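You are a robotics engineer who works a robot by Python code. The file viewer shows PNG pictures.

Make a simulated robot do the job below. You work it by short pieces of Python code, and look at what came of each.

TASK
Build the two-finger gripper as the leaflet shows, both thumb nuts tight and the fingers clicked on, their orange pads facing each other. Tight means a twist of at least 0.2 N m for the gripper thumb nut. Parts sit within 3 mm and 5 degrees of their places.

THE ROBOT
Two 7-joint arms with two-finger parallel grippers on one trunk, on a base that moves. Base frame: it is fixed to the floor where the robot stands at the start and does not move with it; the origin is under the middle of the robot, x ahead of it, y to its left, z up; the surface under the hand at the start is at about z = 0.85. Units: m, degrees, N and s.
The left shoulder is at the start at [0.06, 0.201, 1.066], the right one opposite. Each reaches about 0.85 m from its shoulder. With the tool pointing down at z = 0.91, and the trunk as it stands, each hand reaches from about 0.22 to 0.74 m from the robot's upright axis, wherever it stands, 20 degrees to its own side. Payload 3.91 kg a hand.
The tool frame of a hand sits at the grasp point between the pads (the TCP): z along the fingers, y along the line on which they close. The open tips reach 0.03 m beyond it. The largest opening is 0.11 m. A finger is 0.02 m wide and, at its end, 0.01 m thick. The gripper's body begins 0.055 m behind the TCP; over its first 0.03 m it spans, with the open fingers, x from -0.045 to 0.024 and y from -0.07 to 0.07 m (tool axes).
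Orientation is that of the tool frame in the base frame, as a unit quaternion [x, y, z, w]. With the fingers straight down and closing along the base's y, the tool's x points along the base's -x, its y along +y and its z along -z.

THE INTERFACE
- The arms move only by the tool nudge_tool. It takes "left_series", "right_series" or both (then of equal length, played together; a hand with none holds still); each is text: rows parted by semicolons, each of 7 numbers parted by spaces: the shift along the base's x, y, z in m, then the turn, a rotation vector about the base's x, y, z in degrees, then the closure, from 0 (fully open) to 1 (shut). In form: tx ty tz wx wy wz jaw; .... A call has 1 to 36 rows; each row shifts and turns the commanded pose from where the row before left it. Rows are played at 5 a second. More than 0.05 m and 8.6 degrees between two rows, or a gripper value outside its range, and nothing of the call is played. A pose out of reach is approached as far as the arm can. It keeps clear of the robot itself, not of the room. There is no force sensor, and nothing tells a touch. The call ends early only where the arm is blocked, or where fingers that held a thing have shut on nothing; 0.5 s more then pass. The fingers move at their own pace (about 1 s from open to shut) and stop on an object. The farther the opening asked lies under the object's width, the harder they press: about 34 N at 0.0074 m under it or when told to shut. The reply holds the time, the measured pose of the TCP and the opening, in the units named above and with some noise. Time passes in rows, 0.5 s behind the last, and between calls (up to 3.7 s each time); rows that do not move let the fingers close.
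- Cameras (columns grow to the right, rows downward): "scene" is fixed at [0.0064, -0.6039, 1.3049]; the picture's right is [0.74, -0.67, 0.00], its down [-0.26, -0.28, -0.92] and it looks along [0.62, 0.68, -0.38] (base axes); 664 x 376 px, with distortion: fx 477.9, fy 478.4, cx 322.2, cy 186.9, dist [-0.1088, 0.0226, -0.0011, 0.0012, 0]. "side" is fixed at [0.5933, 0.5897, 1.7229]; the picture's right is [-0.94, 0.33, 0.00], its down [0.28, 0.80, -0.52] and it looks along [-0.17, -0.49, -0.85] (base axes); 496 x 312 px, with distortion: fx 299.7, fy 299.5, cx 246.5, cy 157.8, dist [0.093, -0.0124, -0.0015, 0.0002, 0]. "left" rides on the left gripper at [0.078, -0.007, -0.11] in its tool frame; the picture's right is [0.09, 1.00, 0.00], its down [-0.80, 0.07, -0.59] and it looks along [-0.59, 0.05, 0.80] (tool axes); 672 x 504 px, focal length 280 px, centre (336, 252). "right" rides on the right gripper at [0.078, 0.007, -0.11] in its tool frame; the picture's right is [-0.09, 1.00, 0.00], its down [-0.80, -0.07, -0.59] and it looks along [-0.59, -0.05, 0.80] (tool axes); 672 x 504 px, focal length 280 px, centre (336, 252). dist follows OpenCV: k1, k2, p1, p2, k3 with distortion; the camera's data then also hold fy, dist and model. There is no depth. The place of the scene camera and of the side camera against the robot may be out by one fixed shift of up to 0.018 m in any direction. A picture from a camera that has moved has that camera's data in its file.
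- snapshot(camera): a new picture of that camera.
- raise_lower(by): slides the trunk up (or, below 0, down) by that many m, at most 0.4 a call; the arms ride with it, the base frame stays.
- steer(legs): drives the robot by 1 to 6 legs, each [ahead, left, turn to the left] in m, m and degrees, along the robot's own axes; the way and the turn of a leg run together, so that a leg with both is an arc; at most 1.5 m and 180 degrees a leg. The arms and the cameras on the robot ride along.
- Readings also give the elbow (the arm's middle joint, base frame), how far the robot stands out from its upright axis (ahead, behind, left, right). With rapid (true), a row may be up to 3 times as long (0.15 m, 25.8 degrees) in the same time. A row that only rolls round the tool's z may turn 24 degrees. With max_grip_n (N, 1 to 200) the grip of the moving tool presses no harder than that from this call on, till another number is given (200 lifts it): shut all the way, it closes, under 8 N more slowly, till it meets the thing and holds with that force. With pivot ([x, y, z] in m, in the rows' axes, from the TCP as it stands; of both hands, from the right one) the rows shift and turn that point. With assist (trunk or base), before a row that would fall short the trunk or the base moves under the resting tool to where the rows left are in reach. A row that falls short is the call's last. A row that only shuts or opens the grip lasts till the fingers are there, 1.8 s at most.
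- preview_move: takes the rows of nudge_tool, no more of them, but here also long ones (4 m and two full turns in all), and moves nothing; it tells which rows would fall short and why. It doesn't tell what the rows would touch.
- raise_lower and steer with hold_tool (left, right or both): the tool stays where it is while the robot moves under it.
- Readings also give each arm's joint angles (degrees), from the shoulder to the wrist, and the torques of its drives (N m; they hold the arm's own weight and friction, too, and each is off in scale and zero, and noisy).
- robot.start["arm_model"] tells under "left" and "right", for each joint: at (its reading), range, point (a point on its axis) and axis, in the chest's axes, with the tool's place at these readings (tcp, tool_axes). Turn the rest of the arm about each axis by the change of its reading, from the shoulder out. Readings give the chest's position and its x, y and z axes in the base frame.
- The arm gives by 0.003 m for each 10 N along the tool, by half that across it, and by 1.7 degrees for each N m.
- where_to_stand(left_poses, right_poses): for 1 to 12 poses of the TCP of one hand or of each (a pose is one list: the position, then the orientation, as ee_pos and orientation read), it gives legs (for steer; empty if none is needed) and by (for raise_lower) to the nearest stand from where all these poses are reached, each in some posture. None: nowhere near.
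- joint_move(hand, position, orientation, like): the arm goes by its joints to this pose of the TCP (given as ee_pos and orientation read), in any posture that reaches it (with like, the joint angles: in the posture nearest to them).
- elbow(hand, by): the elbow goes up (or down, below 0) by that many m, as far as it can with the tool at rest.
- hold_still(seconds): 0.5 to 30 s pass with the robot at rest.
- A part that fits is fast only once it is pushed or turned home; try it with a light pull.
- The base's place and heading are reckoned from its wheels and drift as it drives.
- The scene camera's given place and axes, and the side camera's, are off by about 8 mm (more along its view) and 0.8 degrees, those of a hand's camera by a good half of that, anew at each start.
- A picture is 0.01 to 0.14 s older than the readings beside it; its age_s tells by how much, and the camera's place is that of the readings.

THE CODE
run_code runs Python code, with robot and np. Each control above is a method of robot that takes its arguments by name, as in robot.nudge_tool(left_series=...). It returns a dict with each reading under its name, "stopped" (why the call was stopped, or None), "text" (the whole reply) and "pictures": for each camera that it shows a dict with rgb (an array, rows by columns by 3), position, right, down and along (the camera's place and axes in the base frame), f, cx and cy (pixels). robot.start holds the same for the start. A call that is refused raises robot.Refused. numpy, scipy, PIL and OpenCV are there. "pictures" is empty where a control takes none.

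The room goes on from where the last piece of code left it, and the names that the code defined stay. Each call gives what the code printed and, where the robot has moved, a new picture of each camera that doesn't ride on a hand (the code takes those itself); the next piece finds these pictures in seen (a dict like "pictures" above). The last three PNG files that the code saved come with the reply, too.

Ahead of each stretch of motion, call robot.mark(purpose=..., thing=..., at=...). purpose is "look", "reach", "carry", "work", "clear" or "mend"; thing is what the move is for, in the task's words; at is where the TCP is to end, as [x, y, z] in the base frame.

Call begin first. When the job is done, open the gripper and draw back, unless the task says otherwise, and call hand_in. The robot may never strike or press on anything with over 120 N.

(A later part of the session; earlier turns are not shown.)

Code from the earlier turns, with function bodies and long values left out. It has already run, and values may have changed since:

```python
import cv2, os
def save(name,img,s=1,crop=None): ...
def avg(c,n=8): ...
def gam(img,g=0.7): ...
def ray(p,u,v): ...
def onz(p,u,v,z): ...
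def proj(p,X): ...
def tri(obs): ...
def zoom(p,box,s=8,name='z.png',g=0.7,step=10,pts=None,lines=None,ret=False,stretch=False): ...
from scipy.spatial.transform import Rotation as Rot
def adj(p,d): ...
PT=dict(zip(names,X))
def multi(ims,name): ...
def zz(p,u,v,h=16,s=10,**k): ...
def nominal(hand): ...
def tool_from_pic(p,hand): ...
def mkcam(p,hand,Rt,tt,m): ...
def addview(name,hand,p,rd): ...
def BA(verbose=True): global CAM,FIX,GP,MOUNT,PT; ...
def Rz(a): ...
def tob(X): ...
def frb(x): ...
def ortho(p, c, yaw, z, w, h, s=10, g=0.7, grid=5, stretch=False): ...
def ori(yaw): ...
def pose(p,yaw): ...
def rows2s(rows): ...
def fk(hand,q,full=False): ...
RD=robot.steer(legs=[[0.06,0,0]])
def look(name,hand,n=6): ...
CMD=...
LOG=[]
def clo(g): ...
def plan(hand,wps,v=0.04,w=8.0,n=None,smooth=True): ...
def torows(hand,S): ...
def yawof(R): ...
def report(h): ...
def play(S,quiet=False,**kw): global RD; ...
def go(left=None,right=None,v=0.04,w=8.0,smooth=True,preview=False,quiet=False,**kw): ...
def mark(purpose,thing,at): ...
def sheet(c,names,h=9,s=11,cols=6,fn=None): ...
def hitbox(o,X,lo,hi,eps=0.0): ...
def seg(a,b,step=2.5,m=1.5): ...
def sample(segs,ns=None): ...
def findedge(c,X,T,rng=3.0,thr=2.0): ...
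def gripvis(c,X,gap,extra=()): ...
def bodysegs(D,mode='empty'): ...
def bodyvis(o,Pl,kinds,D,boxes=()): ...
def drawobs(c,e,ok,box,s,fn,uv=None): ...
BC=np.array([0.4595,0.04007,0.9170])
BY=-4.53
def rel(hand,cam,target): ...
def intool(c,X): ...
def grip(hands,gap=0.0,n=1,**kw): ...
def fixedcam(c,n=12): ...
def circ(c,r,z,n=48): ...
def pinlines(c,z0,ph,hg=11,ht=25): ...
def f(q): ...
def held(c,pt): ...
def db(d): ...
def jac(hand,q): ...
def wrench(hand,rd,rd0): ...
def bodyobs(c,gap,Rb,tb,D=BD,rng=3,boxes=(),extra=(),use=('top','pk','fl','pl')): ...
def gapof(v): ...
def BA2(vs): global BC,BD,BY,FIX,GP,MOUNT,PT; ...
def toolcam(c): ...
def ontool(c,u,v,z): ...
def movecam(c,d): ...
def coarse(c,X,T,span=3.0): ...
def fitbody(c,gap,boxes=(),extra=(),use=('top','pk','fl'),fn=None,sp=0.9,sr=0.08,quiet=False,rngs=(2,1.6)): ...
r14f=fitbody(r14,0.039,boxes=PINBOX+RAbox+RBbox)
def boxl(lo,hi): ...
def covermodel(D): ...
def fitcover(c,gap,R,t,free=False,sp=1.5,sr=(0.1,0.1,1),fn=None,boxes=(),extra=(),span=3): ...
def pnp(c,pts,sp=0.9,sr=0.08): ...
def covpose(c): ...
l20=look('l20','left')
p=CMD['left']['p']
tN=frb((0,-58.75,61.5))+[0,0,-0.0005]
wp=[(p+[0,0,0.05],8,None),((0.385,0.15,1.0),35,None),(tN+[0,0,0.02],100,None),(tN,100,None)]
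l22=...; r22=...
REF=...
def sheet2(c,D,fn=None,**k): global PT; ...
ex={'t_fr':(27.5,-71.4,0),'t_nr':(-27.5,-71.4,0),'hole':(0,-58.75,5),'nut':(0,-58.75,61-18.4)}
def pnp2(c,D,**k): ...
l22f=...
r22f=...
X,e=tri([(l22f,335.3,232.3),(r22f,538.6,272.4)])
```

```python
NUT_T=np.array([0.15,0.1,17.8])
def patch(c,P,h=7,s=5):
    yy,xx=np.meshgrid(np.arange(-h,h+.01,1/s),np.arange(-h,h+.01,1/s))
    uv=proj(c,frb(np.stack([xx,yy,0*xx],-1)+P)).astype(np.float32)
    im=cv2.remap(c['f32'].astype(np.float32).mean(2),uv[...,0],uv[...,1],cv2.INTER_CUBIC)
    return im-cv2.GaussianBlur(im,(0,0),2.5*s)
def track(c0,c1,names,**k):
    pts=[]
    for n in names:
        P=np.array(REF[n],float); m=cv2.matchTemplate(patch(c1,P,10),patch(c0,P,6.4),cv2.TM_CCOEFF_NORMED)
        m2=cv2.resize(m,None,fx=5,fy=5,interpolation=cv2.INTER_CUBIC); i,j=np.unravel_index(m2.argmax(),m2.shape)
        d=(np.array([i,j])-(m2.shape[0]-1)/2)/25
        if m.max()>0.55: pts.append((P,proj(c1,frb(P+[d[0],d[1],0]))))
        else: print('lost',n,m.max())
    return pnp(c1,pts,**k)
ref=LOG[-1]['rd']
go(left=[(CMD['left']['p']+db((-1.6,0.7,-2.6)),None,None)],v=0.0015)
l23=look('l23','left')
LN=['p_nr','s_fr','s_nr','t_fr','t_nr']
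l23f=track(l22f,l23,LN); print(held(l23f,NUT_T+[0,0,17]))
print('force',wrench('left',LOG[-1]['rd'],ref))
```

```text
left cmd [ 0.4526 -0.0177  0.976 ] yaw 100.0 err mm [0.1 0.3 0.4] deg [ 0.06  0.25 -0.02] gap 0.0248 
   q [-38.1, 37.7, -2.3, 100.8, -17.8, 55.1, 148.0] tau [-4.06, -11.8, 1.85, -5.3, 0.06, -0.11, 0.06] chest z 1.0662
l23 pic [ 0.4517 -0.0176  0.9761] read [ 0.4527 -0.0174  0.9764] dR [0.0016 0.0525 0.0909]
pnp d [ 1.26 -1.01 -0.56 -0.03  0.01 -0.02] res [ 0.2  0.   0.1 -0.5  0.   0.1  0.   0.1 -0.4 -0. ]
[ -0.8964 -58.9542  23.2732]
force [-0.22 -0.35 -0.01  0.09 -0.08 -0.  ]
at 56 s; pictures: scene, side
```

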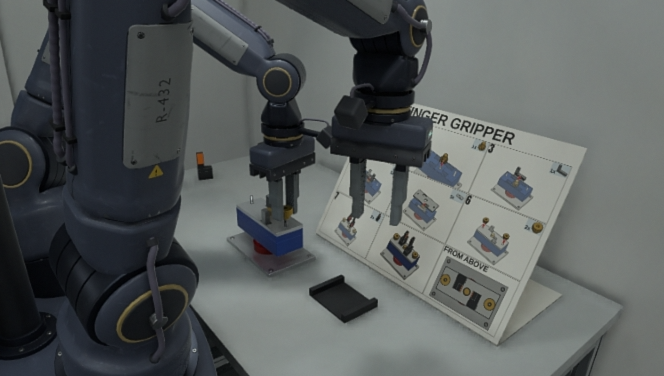

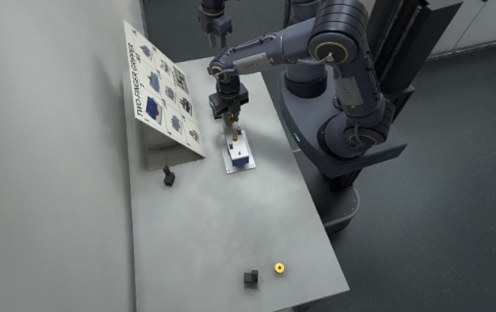

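```python
p=CMD['left']['p']
go(left=[(p+db((0.6,0.2,-0.7)),None,None),(p+db((0.6,0.2,-6)),None,None)],v=0.0015)
F=wrench('left',LOG[-1]['rd'],ref); print('force',F)
l24=look('l24','left'); l24f=track(l22f,l24,LN); print(held(l24f,NUT_T+[0,0,17]))
k=0
while F[2]<3 and k<4:
    go(left=[(CMD['left']['p']+db((0,0,-4)),None,None)],v=0.002,quiet=True); k+=1
    F=wrench('left',LOG[-1]['rd'],ref); print('force',F)
    l24=look('l24','left'); l24f=track(l22f,l24,LN); print(held(l24f,NUT_T+[0,0,17]))
report('left')
r24=look('r24','right')
multi([zoom(l24,(270,120,410,270),5,ret=True,step=0),zoom(r24,(485,215,565,295),8,ret=True,step=0)],'a.png')
```

```text
left cmd [ 0.4532 -0.0175  0.97  ] yaw 100.0 err mm [-0.2 -1.   0.9] deg [ 0.06  0.25 -0.02] gap 0.0248 
   q [-37.9, 38.4, -2.5, 101.0, -17.9, 54.1, 148.0] tau [-3.65, -11.51, 1.8, -5.36, 0.02, -0.12, 0.03] chest z 1.0662
force [-0.85 -0.38  0.54  0.09 -0.17  0.03]
l24 pic [ 0.4536 -0.0182  0.9702] read [ 0.453  -0.0185  0.9709] dR [-0.1372  0.0198 -0.0329]
pnp d [ 1.12 -0.4  -0.67 -0.03 -0.01 -0.  ] res [ 0.  -0.2  0.2 -0.2 -0.1 -0.1  0.   0.1 -0.2  0.1]
[  0.0686 -59.1693  17.4673]
force [ 0.05  0.01  0.55  0.03 -0.04 -0.02]
l24 pic [ 0.4527 -0.0179  0.9662] read [ 0.4524 -0.0188  0.965 ] dR [ 0.036  -0.0126  0.0439]
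pnp d [ 1.1  -0.89  0.19 -0.05 -0.   -0.01] res [ 0.2 -0.2  0.2 -0.4 -0.2 -0.1 -0.1  0.  -0.1  0.4]
[ -0.6321 -59.671   13.3893]
force [-1.8   0.6   5.87  0.19 -0.23  0.07]
l24 pic [ 0.4538 -0.0186  0.9629] read [ 0.4537 -0.0185  0.9646] dR [-0.0599  0.0308  0.044 ]
pnp d [ 0.24 -0.33  0.3  -0.04 -0.   -0.02] res [ 0.1 -0.2  0.1 -0.3 -0.2 -0.1  0.1 -0.  -0.1  0.5]
[ -0.317  -59.2625  11.6371]
left cmd [ 0.4532 -0.0175  0.962 ] yaw 100.0 err mm [ 0.5 -1.   2.6] deg [ 0.15  0.18 -0.02] gap 0.0248 
   q [-37.9, 39.1, -2.8, 101.4, -18.1, 53.0, 148.2] tau [-3.18, -9.64, 1.59, -4.62, 0.09, -0.44, -0.01] chest z 1.0663
r24 pic [ 0.4192 -0.253   1.0716] read [ 0.4183 -0.2531  1.0705] dR [-0.0523 -0.068   0.0728]
at 60 s; pictures: scene, side, a.png
```

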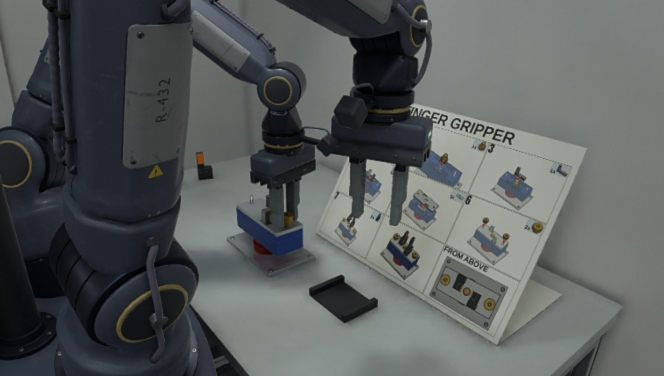

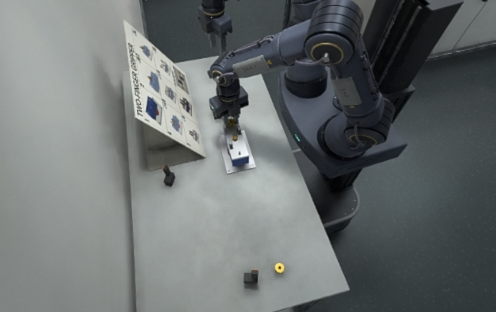

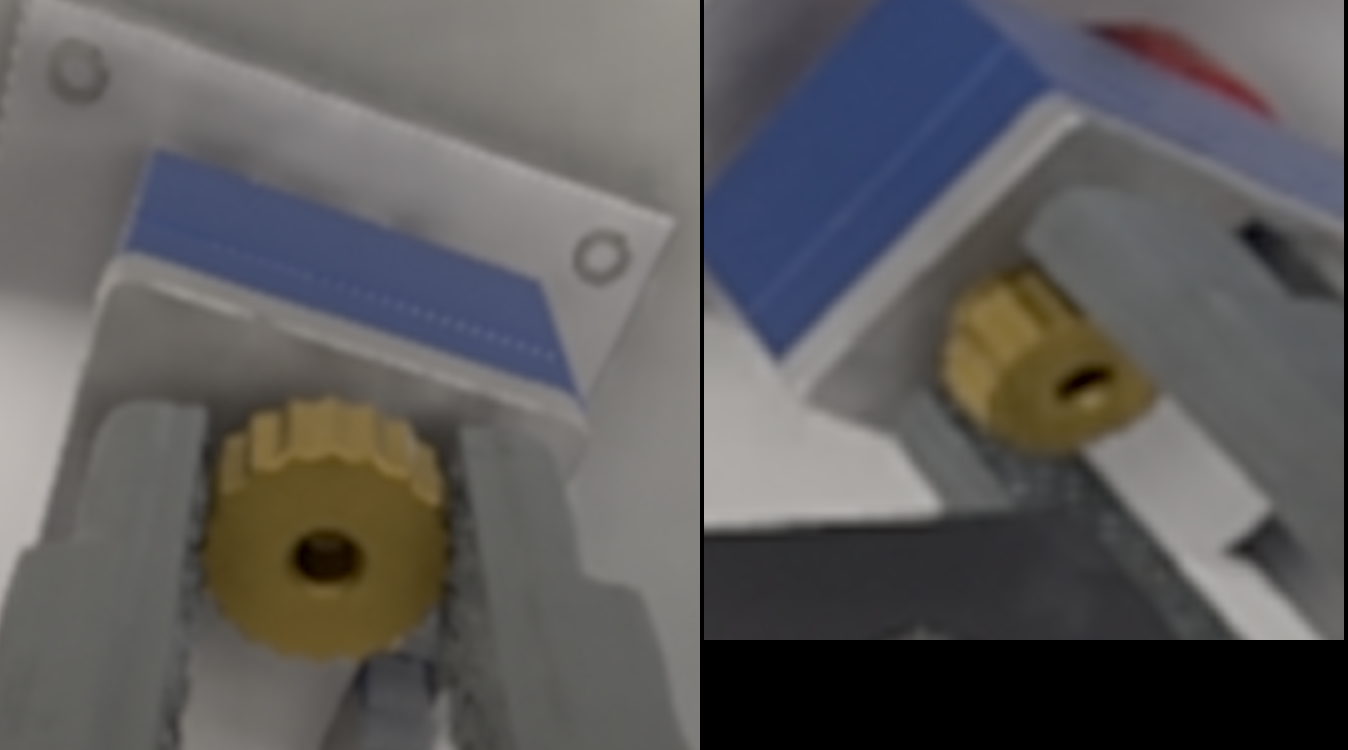

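```python
YAW={'left':100.0}
def rollrows(hand,ang,dz=0.0,gap=None,wmax=22.0,start=None):
    s=start or [CMD[hand]['p'],CMD[hand]['R'],CMD[hand]['c']]
    N=max(2,int(np.ceil(abs(ang)/wmax/0.85))); u=np.arange(1,N+1)/N; a=0.15
    u=np.where(u<a,u*u/(2*a),np.where(u>1-a,1-a-(1-u)**2/(2*a),u-a/2))/(1-a)
    return [[s[0]+[0,0,dz*f],Rot.from_euler('z',ang*f,degrees=True)*s[1],s[2] if gap is None else clo(gap)] for f in u]
s0=[CMD['left']['p']+db((0.3,0.5,0)),CMD['left']['R'],1.0]
S=[s0]+rollrows('left',-300,0,start=s0)
print(robot.preview_move(left_series=rows2s(torows('left',S)))['text'])
mark('work','first thumb nut: screw it down',frb((0,-58.75,40)))
play({'left':S},max_grip_n=20); YAW['left']-=300
print([l for l in RD['text'].split('\n') if 'allow' in l])
print('force',wrench('left',LOG[-1]['rd'],ref))
l25=look('l25','left'); r25=look('r25','right')
multi([zoom(l25,(240,60,440,300),3,ret=True,step=0),zoom(r25,(485,215,565,295),8,ret=True,step=0)],'a.png')
```

```text
every row is in reach
left cmd [ 0.4536 -0.0171  0.962 ] yaw 160.0 err mm [-0.8 -1.9  0.5] deg [-0.05  0.36 -0.39] gap 0.0251 
   q [3.2, 55.7, 57.8, 101.6, -60.4, 76.5, -120.6] tau [-3.46, -13.13, 4.99, -4.03, -0.54, 0.41, 0.02] chest z 1.0659
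["left joints allow a turn about the tool's z of: [60.0, -360.0]"]
force [ 4.6  -4.17 -7.47  0.28  1.25  0.05]
l25 pic [ 0.454  -0.0188  0.9619] read [ 0.4528 -0.019   0.9625] dR [-0.0255 -0.1268  0.2155]
r25 pic [ 0.4193 -0.253   1.0715] read [ 0.4184 -0.2531  1.0704] dR [-0.0479 -0.063   0.0677]
at 64 s; pictures: scene, side, a.png
```

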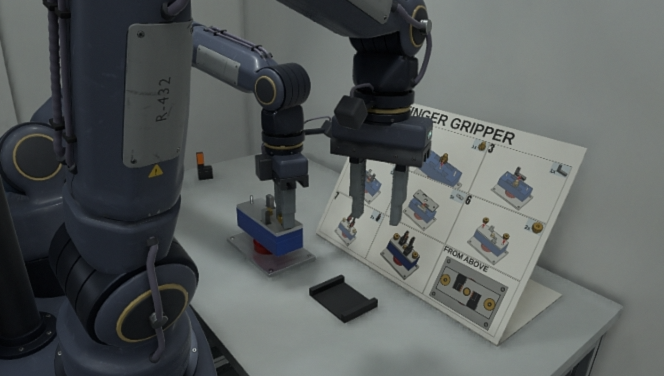

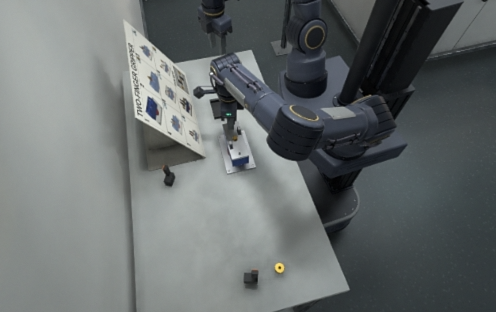

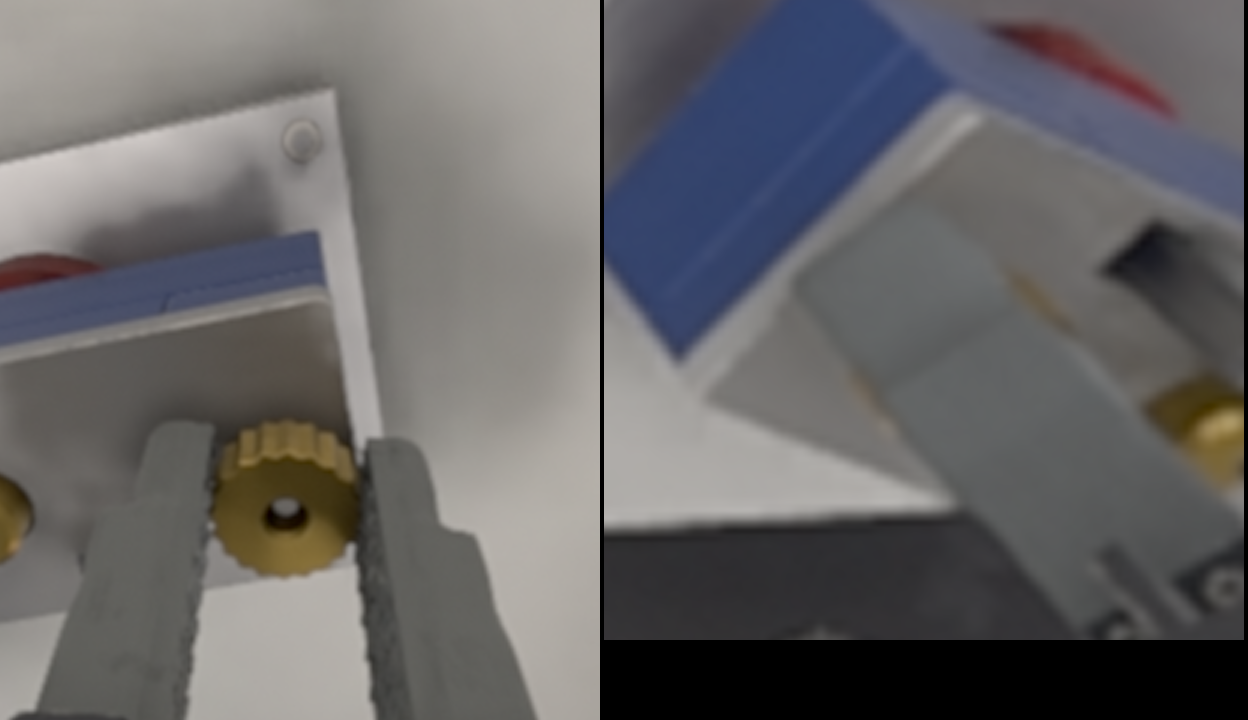

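```python
s0=[CMD['left']['p'],CMD['left']['R'],clo(0.032)]
S=[s0]+rollrows('left',300,0,start=s0)
play({'left':S}); YAW['left']+=300
ref=LOG[-1]['rd']
l26=look('l26','left'); l26f=track(l22f,l26,LN); print(held(l26f,(0,0,22)),tob(l26f['tt']))
r26=look('r26','right')
multi([zoom(l24,(315,210,355,255),8,ret=True,step=5),zoom(l25,(315,210,355,255),8,ret=True,step=5),zoom(l26,(315,210,355,255),8,ret=True,step=5),zoom(r26,(510,240,550,285),8,ret=True,step=5)],'a.png')
```

```text
left cmd [ 0.4536 -0.0171  0.962 ] yaw 100.0 err mm [-0.1 -0.9 -0.7] deg [-0.09  0.07  0.39] gap 0.0323 
   q [-38.2, 39.1, -3.3, 101.5, -17.8, 52.5, 148.2] tau [-4.27, -11.45, 1.64, -5.35, 0.15, 0.06, 0.06] chest z 1.0644
l26 pic [ 0.453  -0.0181  0.9613] read [ 0.4535 -0.018   0.9613] dR [-0.0021 -0.0136 -0.0352]
pnp d [ 1.04 -0.4   0.7  -0.05 -0.02 -0.06] res [-0.2 -0.2  0.1 -0.6 -0.3 -0.1  0.  -0.3  0.1  1. ]
[  0.1365 -58.7123  22.3901] [  0.1507 -58.6592  44.39  ]
r26 pic [ 0.4195 -0.253   1.0715] read [ 0.4185 -0.2531  1.0704] dR [-0.0516 -0.0531  0.0724]
at 68 s; pictures: scene, side, a.png
```

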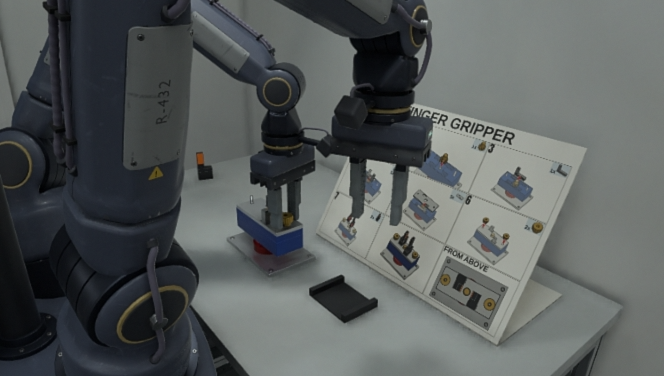

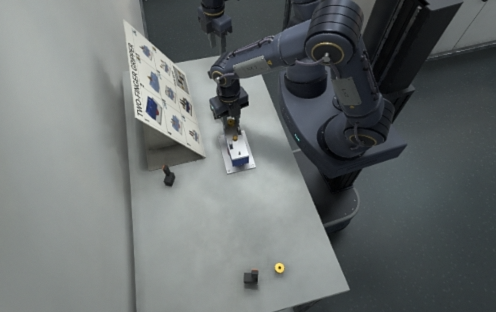

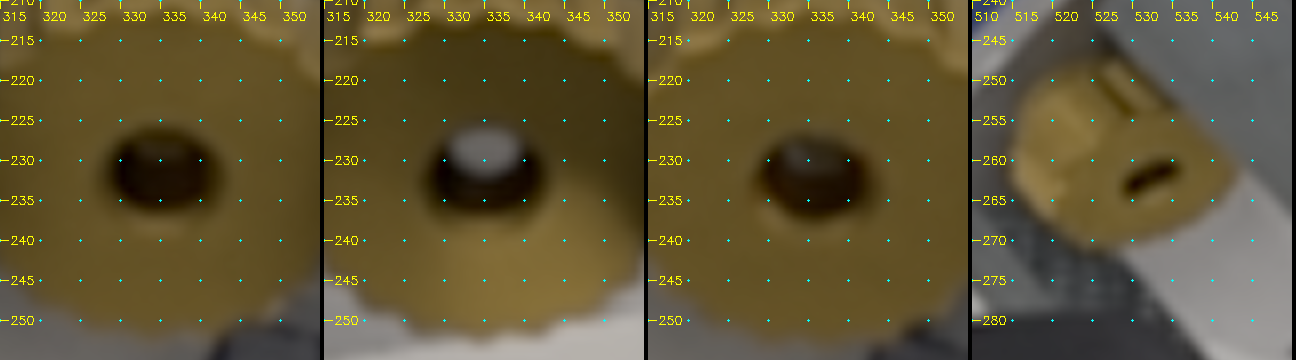

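```python
def stroke(ang,dz,close=True,wmax=22):
    s0=[CMD['left']['p'],CMD['left']['R'],1.0]; pre=[s0] if close else []
    try: st=play({'left':pre+rollrows('left',ang,dz,start=s0,wmax=wmax)})
    except robot.Refused as e:
        print('refused:',e)
        s1=[s0[0]+[0,0,dz],s0[1],1.0]; st=play({'left':pre+[s1]+rollrows('left',ang,0,start=s1,wmax=wmax)})
    YAW['left']+=ang; print('YAW',YAW['left']); return st
stroke(-300,-0.0018)
l27=look('l27','left')
multi([zoom(l25,(305,195,365,255),8,ret=True,step=5),zoom(l27,(305,195,365,255),8,ret=True,step=5)],'a.png')
```

```text
left cmd [ 0.4536 -0.0171  0.9602] yaw 160.0 err mm [-0.6 -2.8  1.7] deg [-0.23  0.04 -0.39] gap 0.0247 
   q [3.4, 55.9, 58.2, 101.7, -60.9, 76.7, -120.5] tau [-3.46, -13.92, 4.36, -4.02, -0.67, 0.41, 0.01] chest z 1.0646
YAW -200.0
l27 pic [ 0.452  -0.0192  0.9611] read [ 0.453  -0.0199  0.9619] dR [0.0621 0.0709 0.1392]
at 72 s; pictures: scene, side, a.png
```

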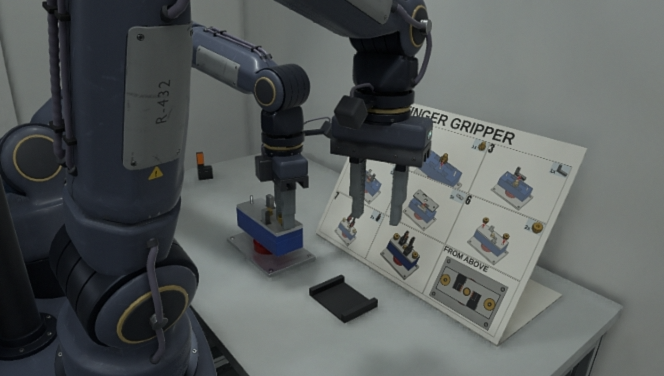

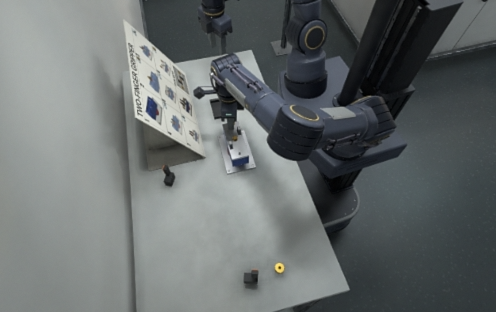

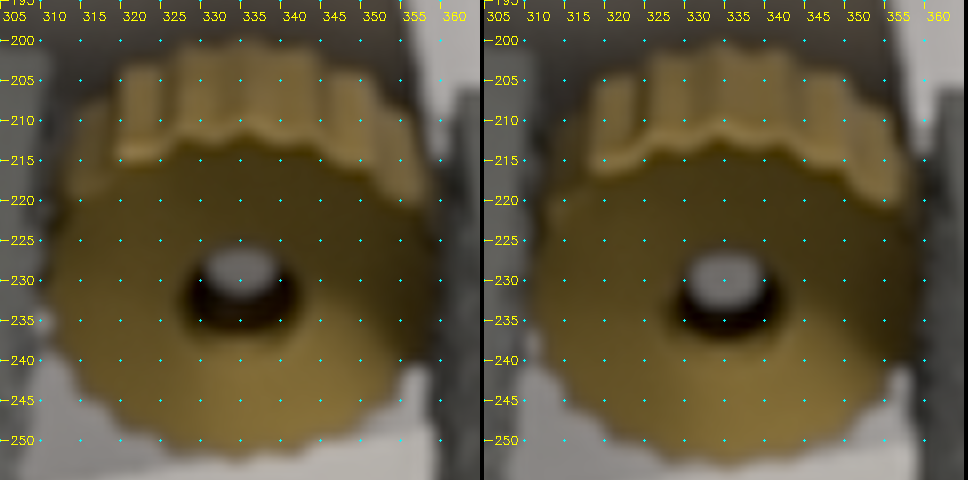

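```python
def windback(ang,d=(0,0,0)):
    s0=[CMD['left']['p'],CMD['left']['R'],clo(0.032)]
    S=[s0]+rollrows('left',ang,0,start=s0); n=len(S)-1
    S=[[s[0]+db(d)*i/n,s[1],s[2]] for i,s in enumerate(S)]
    st=play({'left':S}); YAW['left']+=ang; return st
if not windback(300): stroke(-300,-0.0009)
l28=look('l28','left')
multi([zoom(l27,(305,195,365,255),8,ret=True,step=5),zoom(l28,(305,195,365,255),8,ret=True,step=5)],'a.png')
```

```text
left cmd [ 0.4536 -0.0171  0.9602] yaw 100.0 err mm [0.2 0.2 0.4] deg [-0.15 -0.18  0.3 ] gap 0.0316 
   q [-37.4, 38.9, -2.4, 102.0, -18.7, 52.1, 148.9] tau [-4.09, -11.29, 1.68, -5.26, 0.08, -0.04, 0.04] chest z 1.0665
left cmd [ 0.4536 -0.0171  0.9593] yaw 160.0 err mm [-1.9  0.1  0.6] deg [-0.09  0.13 -0.28] gap 0.0242 
   q [3.4, 56.2, 58.0, 101.9, -61.2, 76.6, -120.2] tau [-3.34, -12.76, 4.43, -3.71, -0.89, 0.28, 0.02] chest z 1.0673
YAW -200.0
l28 pic [ 0.4518 -0.0177  0.9605] read [ 0.4517 -0.017   0.9599] dR [ 0.075   0.0052 -0.1898]
at 81 s; pictures: scene, side, a.png
```

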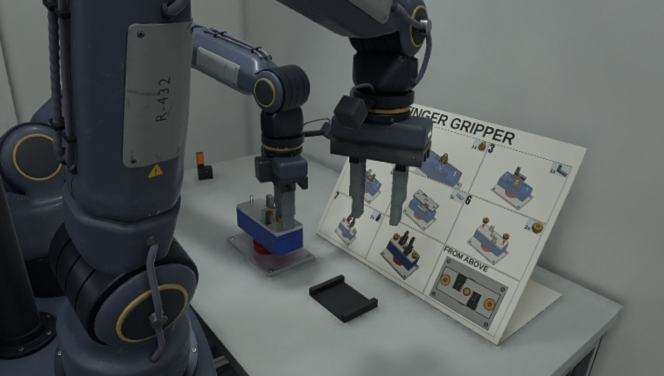

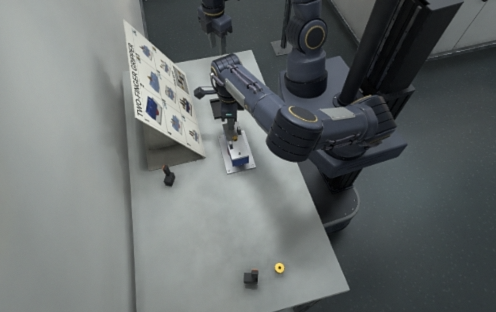

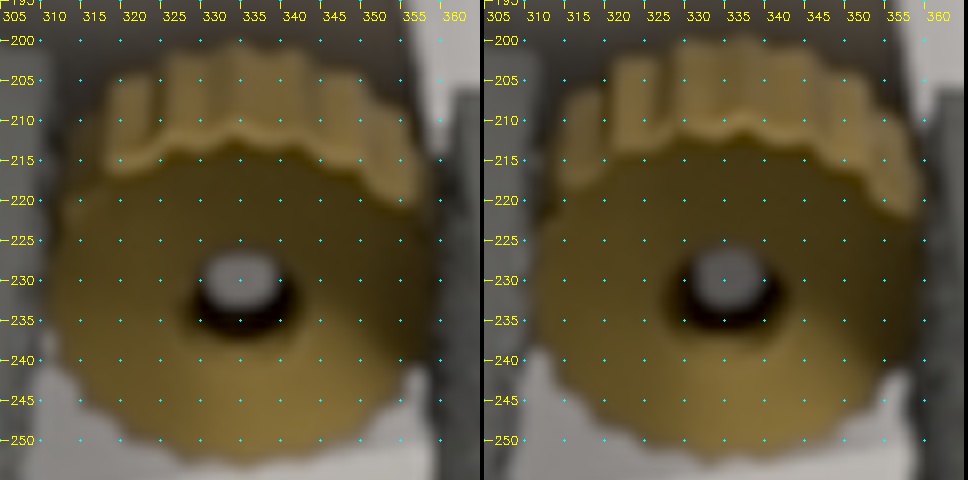

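```python
def cycle(tag,ang=300,dz=-0.0009,d=(0,0,0)):
    if windback(ang,d): return
    a=look(tag+'a','left'); r=look(tag+'r','right'); s=fixedcam('scene',8)
    stroke(-ang,dz)
    b=look(tag+'b','left')
    return a,b,r,s
a,b,r,s=cycle('n4')
multi([zoom(a,(305,195,365,255),7,ret=True,step=5),zoom(b,(305,195,365,255),7,ret=True,step=5),zoom(s,(270,208,300,238),14,ret=True,step=5)],'a.png')
```

```text
left cmd [ 0.4536 -0.0171  0.9593] yaw 100.0 err mm [-0.2 -0.9  1.4] deg [-0.18  0.15  0.3 ] gap 0.0324 
   q [-37.4, 39.3, -2.3, 101.8, -18.6, 52.1, 149.0] tau [-4.34, -11.12, 1.72, -5.4, 0.12, 0.04, 0.05] chest z 1.066
n4a pic [ 0.4533 -0.0183  0.9599] read [ 0.4534 -0.018   0.9607] dR [ 0.0744 -0.1999  0.0149]
n4r pic [ 0.4196 -0.253   1.0714] read [ 0.4191 -0.2541  1.0706] dR [-0.0529 -0.047   0.073 ]
left cmd [ 0.4536 -0.0171  0.9584] yaw 160.0 err mm [ 0.8 -3.9 -0.4] deg [ 0.09 -0.13 -0.28] gap 0.0244 
   q [3.2, 56.2, 57.9, 101.8, -61.6, 76.6, -120.0] tau [-3.64, -13.57, 5.69, -2.16, 0.26, 1.07, 0.04] chest z 1.0659
YAW -200.0
n4b pic [ 0.4546 -0.0183  0.9585] read [ 0.4544 -0.021   0.958 ] dR [ 0.0198 -0.0116 -0.0748]
at 90 s; pictures: scene, side, a.png
```

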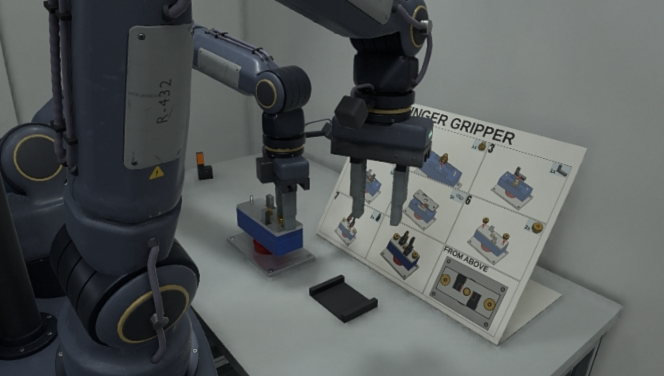

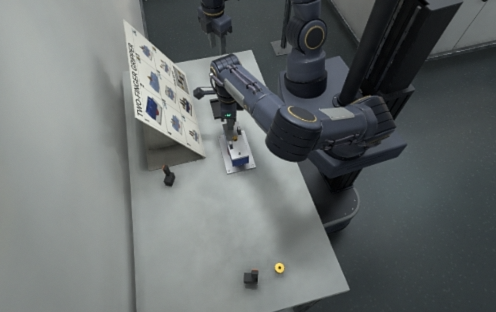

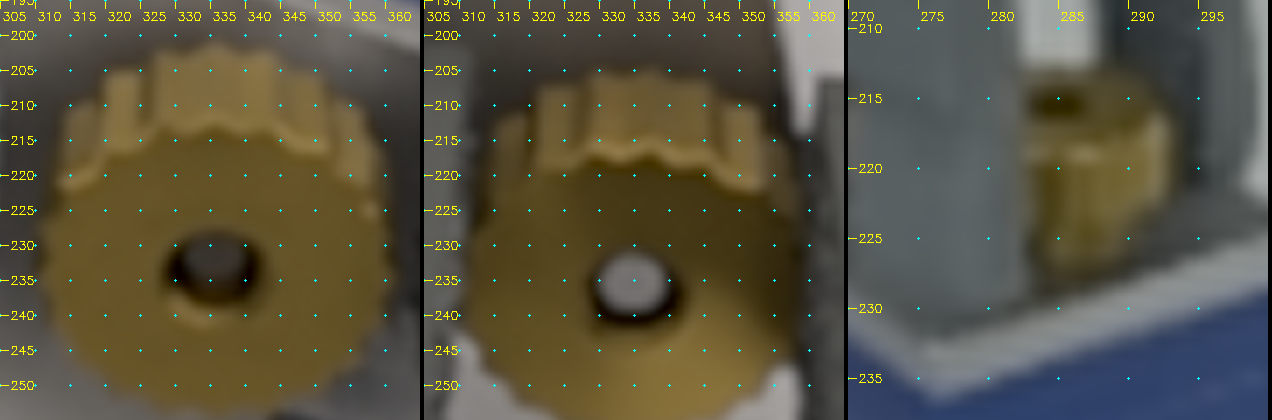

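```python
windback(300)
ims=[zoom(look('n5a','left'),(305,195,365,260),5,ret=True,step=5)]
t0=RD['left_joint torques'][6]
for k in range(3):
    stroke(-100,-0.0002,close=(k==0),wmax=18)
    ims.append(zoom(look('n5b%d'%k,'left'),(305,195,365,260),5,ret=True,step=5))
    if abs(RD['left_joint torques'][6]-0.04)>0.12: break
multi(ims,'a.png')
```

```text
left cmd [ 0.4536 -0.0171  0.9584] yaw 100.0 err mm [ 0.8 -0.6 -0.1] deg [-0.25  0.06  0.14] gap 0.032 
   q [-36.9, 39.5, -1.9, 101.9, -19.0, 51.9, 149.0] tau [-3.76, -11.67, 2.04, -4.9, -0.03, -0.09, -0.02] chest z 1.0651
n5a pic [ 0.4529 -0.0162  0.9586] read [ 0.4544 -0.0177  0.9583] dR [0.1046 0.1308 0.1087]
left cmd [ 0.4536 -0.0171  0.9582] yaw -0.0 err mm [ 0.3 -1.5  0.4] deg [-0.11 -0.23  0.  ] gap 0.0251 
   q [-20.7, 41.3, 20.4, 102.0, -35.5, 57.2, 62.2] tau [-4.13, -12.09, 3.94, -3.58, 0.33, 0.41, 0.0] chest z 1.0655
YAW 0.0
n5b0 pic [ 0.4533 -0.0182  0.9573] read [ 0.4539 -0.0186  0.9586] dR [ 0.0845 -0.0833  0.0834]
left cmd [ 0.4536 -0.0171  0.958 ] yaw -100.0 err mm [-0.2 -1.5 -0.6] deg [ 0.25  0.06 -0.39] gap 0.0241 
   q [-6.3, 47.5, 41.3, 101.8, -49.8, 66.2, -27.6] tau [-3.94, -12.55, 3.91, -2.83, 0.23, 0.57, 0.07] chest z 1.0666
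YAW -100.0
n5b1 pic [ 0.4533 -0.0182  0.9575] read [ 0.4534 -0.0186  0.9574] dR [-0.1117 -0.0569  0.1501]
left cmd [ 0.4536 -0.0171  0.9578] yaw 160.0 err mm [-0.2 -2.  -0.4] deg [-0.25 -0.07  0.19] gap 0.0246 
   q [3.9, 56.9, 58.6, 101.9, -62.0, 76.8, -119.4] tau [-4.23, -13.86, 5.31, -3.67, -0.42, 0.73, -0.18] chest z 1.0668
YAW -200.0
n5b2 pic [ 0.4525 -0.0186  0.9582] read [ 0.4534 -0.0191  0.9574] dR [ 0.0674  0.0769 -0.1041]
at 101 s; pictures: scene, side, a.png
```

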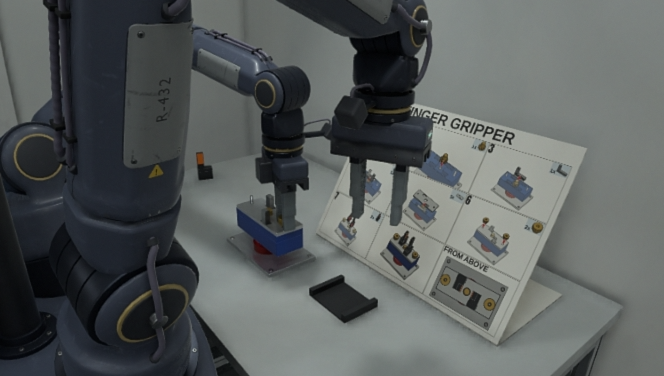

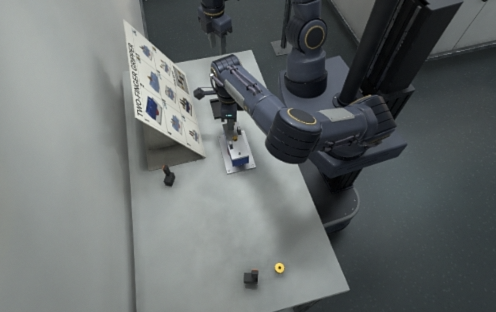

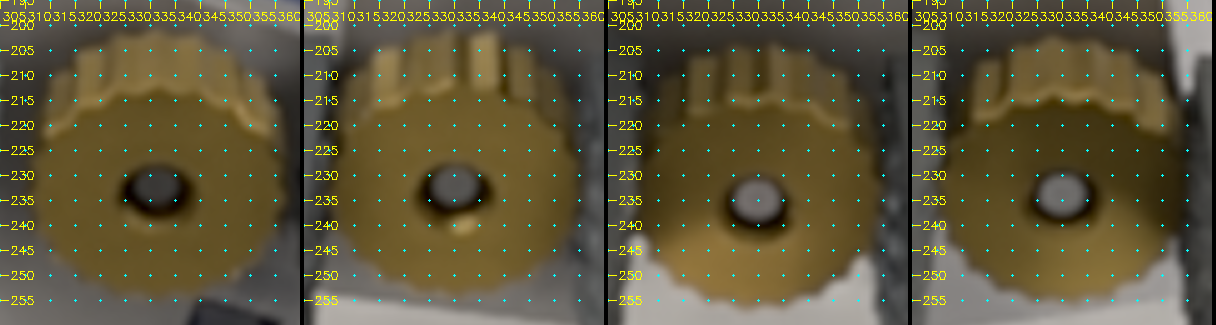

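```python
mark('work','first thumb nut: tighten',CMD['left']['p'])
s0=[CMD['left']['p'],CMD['left']['R'],1.0]
play({'left':[s0]*3+rollrows('left',-10,0,wmax=3)},max_grip_n=200); YAW['left']-=10
ims=[ims[-1],zoom(look('n5c','left'),(305,195,365,260),5,ret=True,step=5)]
multi(ims,'a.png')
```

```text
left cmd [ 0.4536 -0.0171  0.9578] yaw 150.0 err mm [ 0.2 -2.4  0.5] deg [-0.06 -0.22  0.09] gap 0.0247 
   q [4.2, 57.6, 59.7, 101.9, -63.0, 77.8, -128.9] tau [-3.12, -14.09, 5.3, -3.01, -0.34, 0.72, -0.19] chest z 1.0668
n5c pic [ 0.4539 -0.019   0.9581] read [ 0.4538 -0.0195  0.9583] dR [ 0.0715  0.1618 -0.1048]
at 102 s; pictures: scene, side, a.png
```

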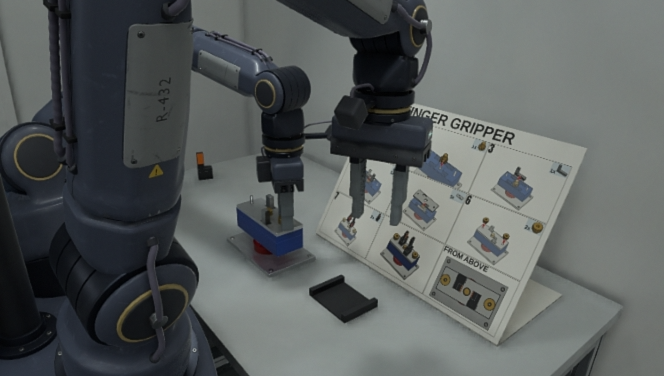

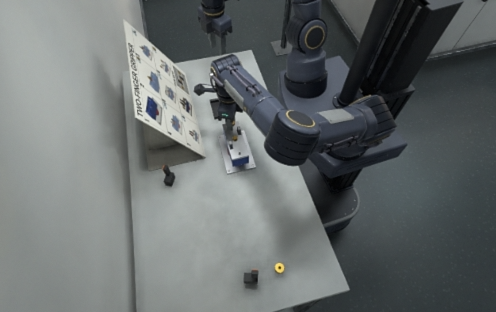

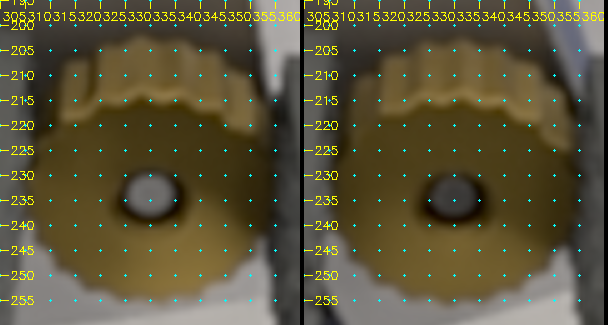

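```python
def knurl(c,z=17.0):
    t=toolcam(c); im=c['f32']; 
    return zoom(c,(310,198,360,245),5,ret=True,step=5)
ims=[]
for k in range(4):
    play({'left':rollrows('left',-2.5,0,wmax=3)},quiet=True); YAW['left']-=2.5
    e=np.degrees((Rot.from_quat(RD['left_orientation'])*CMD['left']['R'].inv()).as_rotvec())
    print(RD['left_joint torques'],RD['left_finger_gap'],np.round(e,2),RD['left_joint angles'][6])
    ims.append(knurl(look('n5d%d'%k,'left')))
    if RD['left_joint torques'][6]<-0.3: break
multi(ims,'a.png')
```

```text
[-4.17, -13.32, 5.87, -3.27, -0.31, 0.39, -0.14] 0.0247 [-0.14 -0.08  0.34] -131.1
n5d0 pic [ 0.4526 -0.0188  0.959 ] read [ 0.4537 -0.0194  0.9583] dR [0.1085 0.0785 0.0084]
[-4.46, -13.52, 6.14, -3.55, -0.26, 0.34, -0.06] 0.0246 [0.07 0.22 0.45] -133.5
n5d1 pic [ 0.4538 -0.0186  0.9586] read [ 0.454  -0.0196  0.9583] dR [-0.0761  0.0202  0.0004]
[-3.97, -12.54, 5.38, -2.08, 0.13, 0.52, -0.03] 0.0246 [-0.07  0.15  0.16] -136.1
n5d2 pic [ 0.455  -0.019   0.9576] read [ 0.4536 -0.0193  0.9583] dR [-0.0192  0.0213  0.0004]
[-3.96, -12.94, 5.35, -2.04, 0.14, 0.48, 0.05] 0.0244 [-0.07  0.15  0.01] -138.6
n5d3 pic [ 0.453  -0.0187  0.9579] read [ 0.4534 -0.0192  0.9583] dR [ 0.0946  0.1113 -0.0269]
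at 105 s; pictures: scene, side, a.png
```

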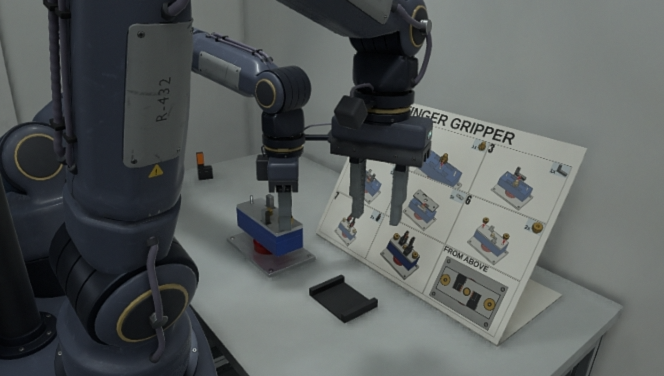

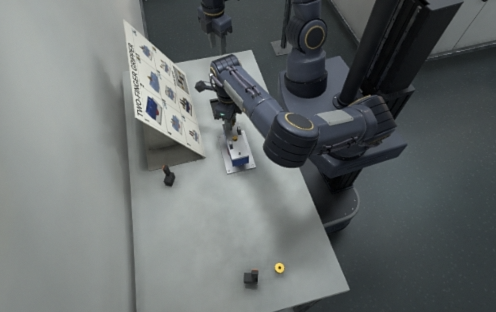

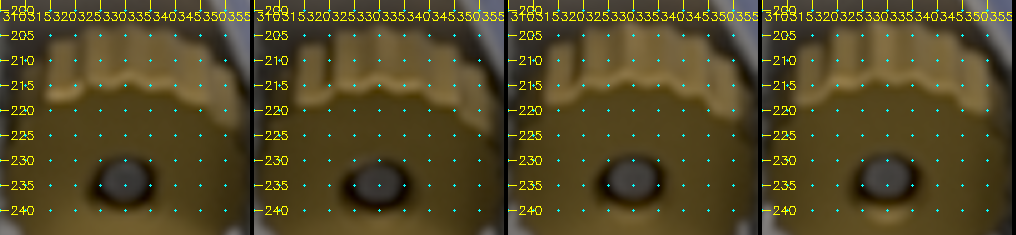

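```python
def twist(a):
    play({'left':rollrows('left',a,0,wmax=4)},quiet=True); YAW['left']+=a
    e=np.degrees((Rot.from_quat(RD['left_orientation'])*CMD['left']['R'].inv()).as_rotvec())
    print(RD['left_joint torques'],RD['left_finger_gap'],np.round(e,2),RD['left_joint angles'][6])
    return RD['left_joint torques'][6]
ims=ims[-1:]
for k,a in enumerate((-7,-3,-3)):
    t=twist(a); ims.append(knurl(look('n5e%d'%k,'left')))
    if t<-0.28: break
multi(ims,'a.png')
```

```text
[-3.7, -13.18, 4.71, -2.81, -0.23, 0.88, -0.12] 0.0242 [-0.2  -0.16  0.08] -145.1
n5e0 pic [ 0.4541 -0.0179  0.9578] read [ 0.4534 -0.0192  0.9582] dR [0.0762 0.091  0.1018]
[-3.56, -13.14, 4.97, -3.19, -0.64, 0.58, -0.27] 0.0242 [-0.26 -0.01  0.71] -147.1
n5e1 pic [ 0.4542 -0.0189  0.9578] read [ 0.4526 -0.0182  0.9575] dR [0.0709 0.0336 0.1412]
[-3.55, -12.97, 4.85, -2.09, -0.52, 0.97, -0.36] 0.0242 [-0.15 -0.05  0.9 ] -149.9
n5e2 pic [ 0.4532 -0.0194  0.9589] read [ 0.4526 -0.0183  0.9574] dR [ 0.119  -0.0092  0.0958]
at 107 s; pictures: scene, side, a.png
```

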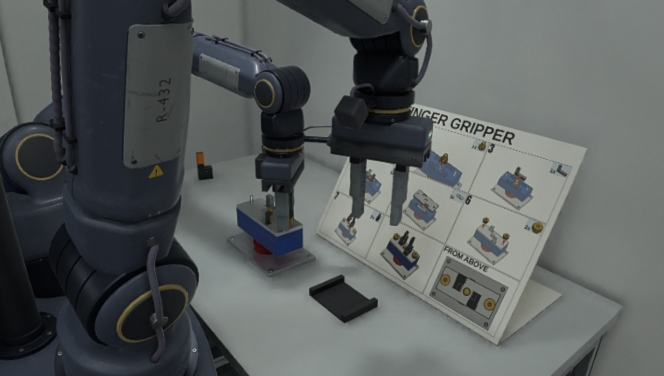

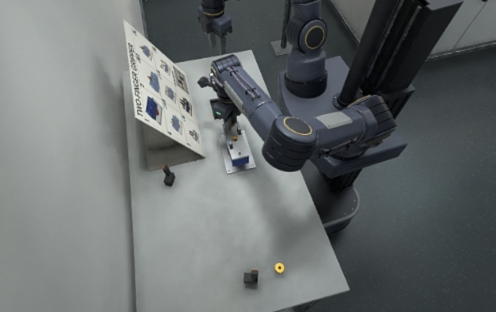

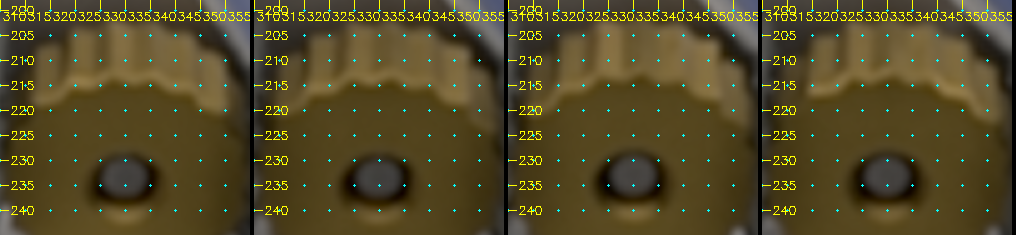

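```python
print('wall foot',onz(l20,524,82,0),onz(l20,549,32,0))
mark('clear','first thumb nut',CMD['left']['p']+[0,0,0.04])
play({'left':[[CMD['left']['p'],Rot.from_euler('z',1,degrees=True)*CMD['left']['R'],clo(0.033)]]*3},quiet=True)
p=CMD['left']['p']
mark('reach','second thumb nut',(0.4667,0.4464,0.8835))
go(left=[(p+[0,0,0.04],-222,0.033),((0.462,0.22,1.0),-140,0.04),((0.4667,0.435,0.96),-68,0.04),((0.4667,0.4464,0.93),-61,0.04),((0.4667,0.4464,0.906),-60,0.04)])
l30=look('l30','left'); r30=look('r30','right'); s30=fixedcam('scene')
zoom(l30,(0,0,672,330),2,'a.png',step=0)
zoom(l30,(300,175,375,245),12,'b.png',step=5,lines=[circ(l30['tt'],0.0125,0.8655),circ(l30['tt'],0.0033,0.8655)])
multi([zoom(s30,(225,185,320,265),9,ret=True,step=0),zoom(r30,(470,200,610,300),4,ret=True,step=0)],'c.png')
```

```text
wall foot [0.3177 0.7834 0.    ] [0.1949 0.7954 0.    ]
left cmd [0.4667 0.4464 0.906 ] yaw -60.0 err mm [-2.  -0.3 -0.6] deg [-0.1   0.06 -0.26] gap 0.0389 
   q [59.4, 30.7, 37.4, 98.2, -45.0, 55.6, -61.7] tau [-3.04, -14.64, 4.2, -3.81, 0.07, 0.03, 0.02] chest z 1.0665
l30 pic [0.465  0.4468 0.9046] read [0.4647 0.4461 0.9054] dR [-0.0335 -0.0106 -0.0163]
r30 pic [ 0.4198 -0.2516  1.071 ] read [ 0.4168 -0.2515  1.0713] dR [-0.0848 -0.0986 -0.0348]
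at 114 s; pictures: scene, side, a.png, b.png, c.png
```

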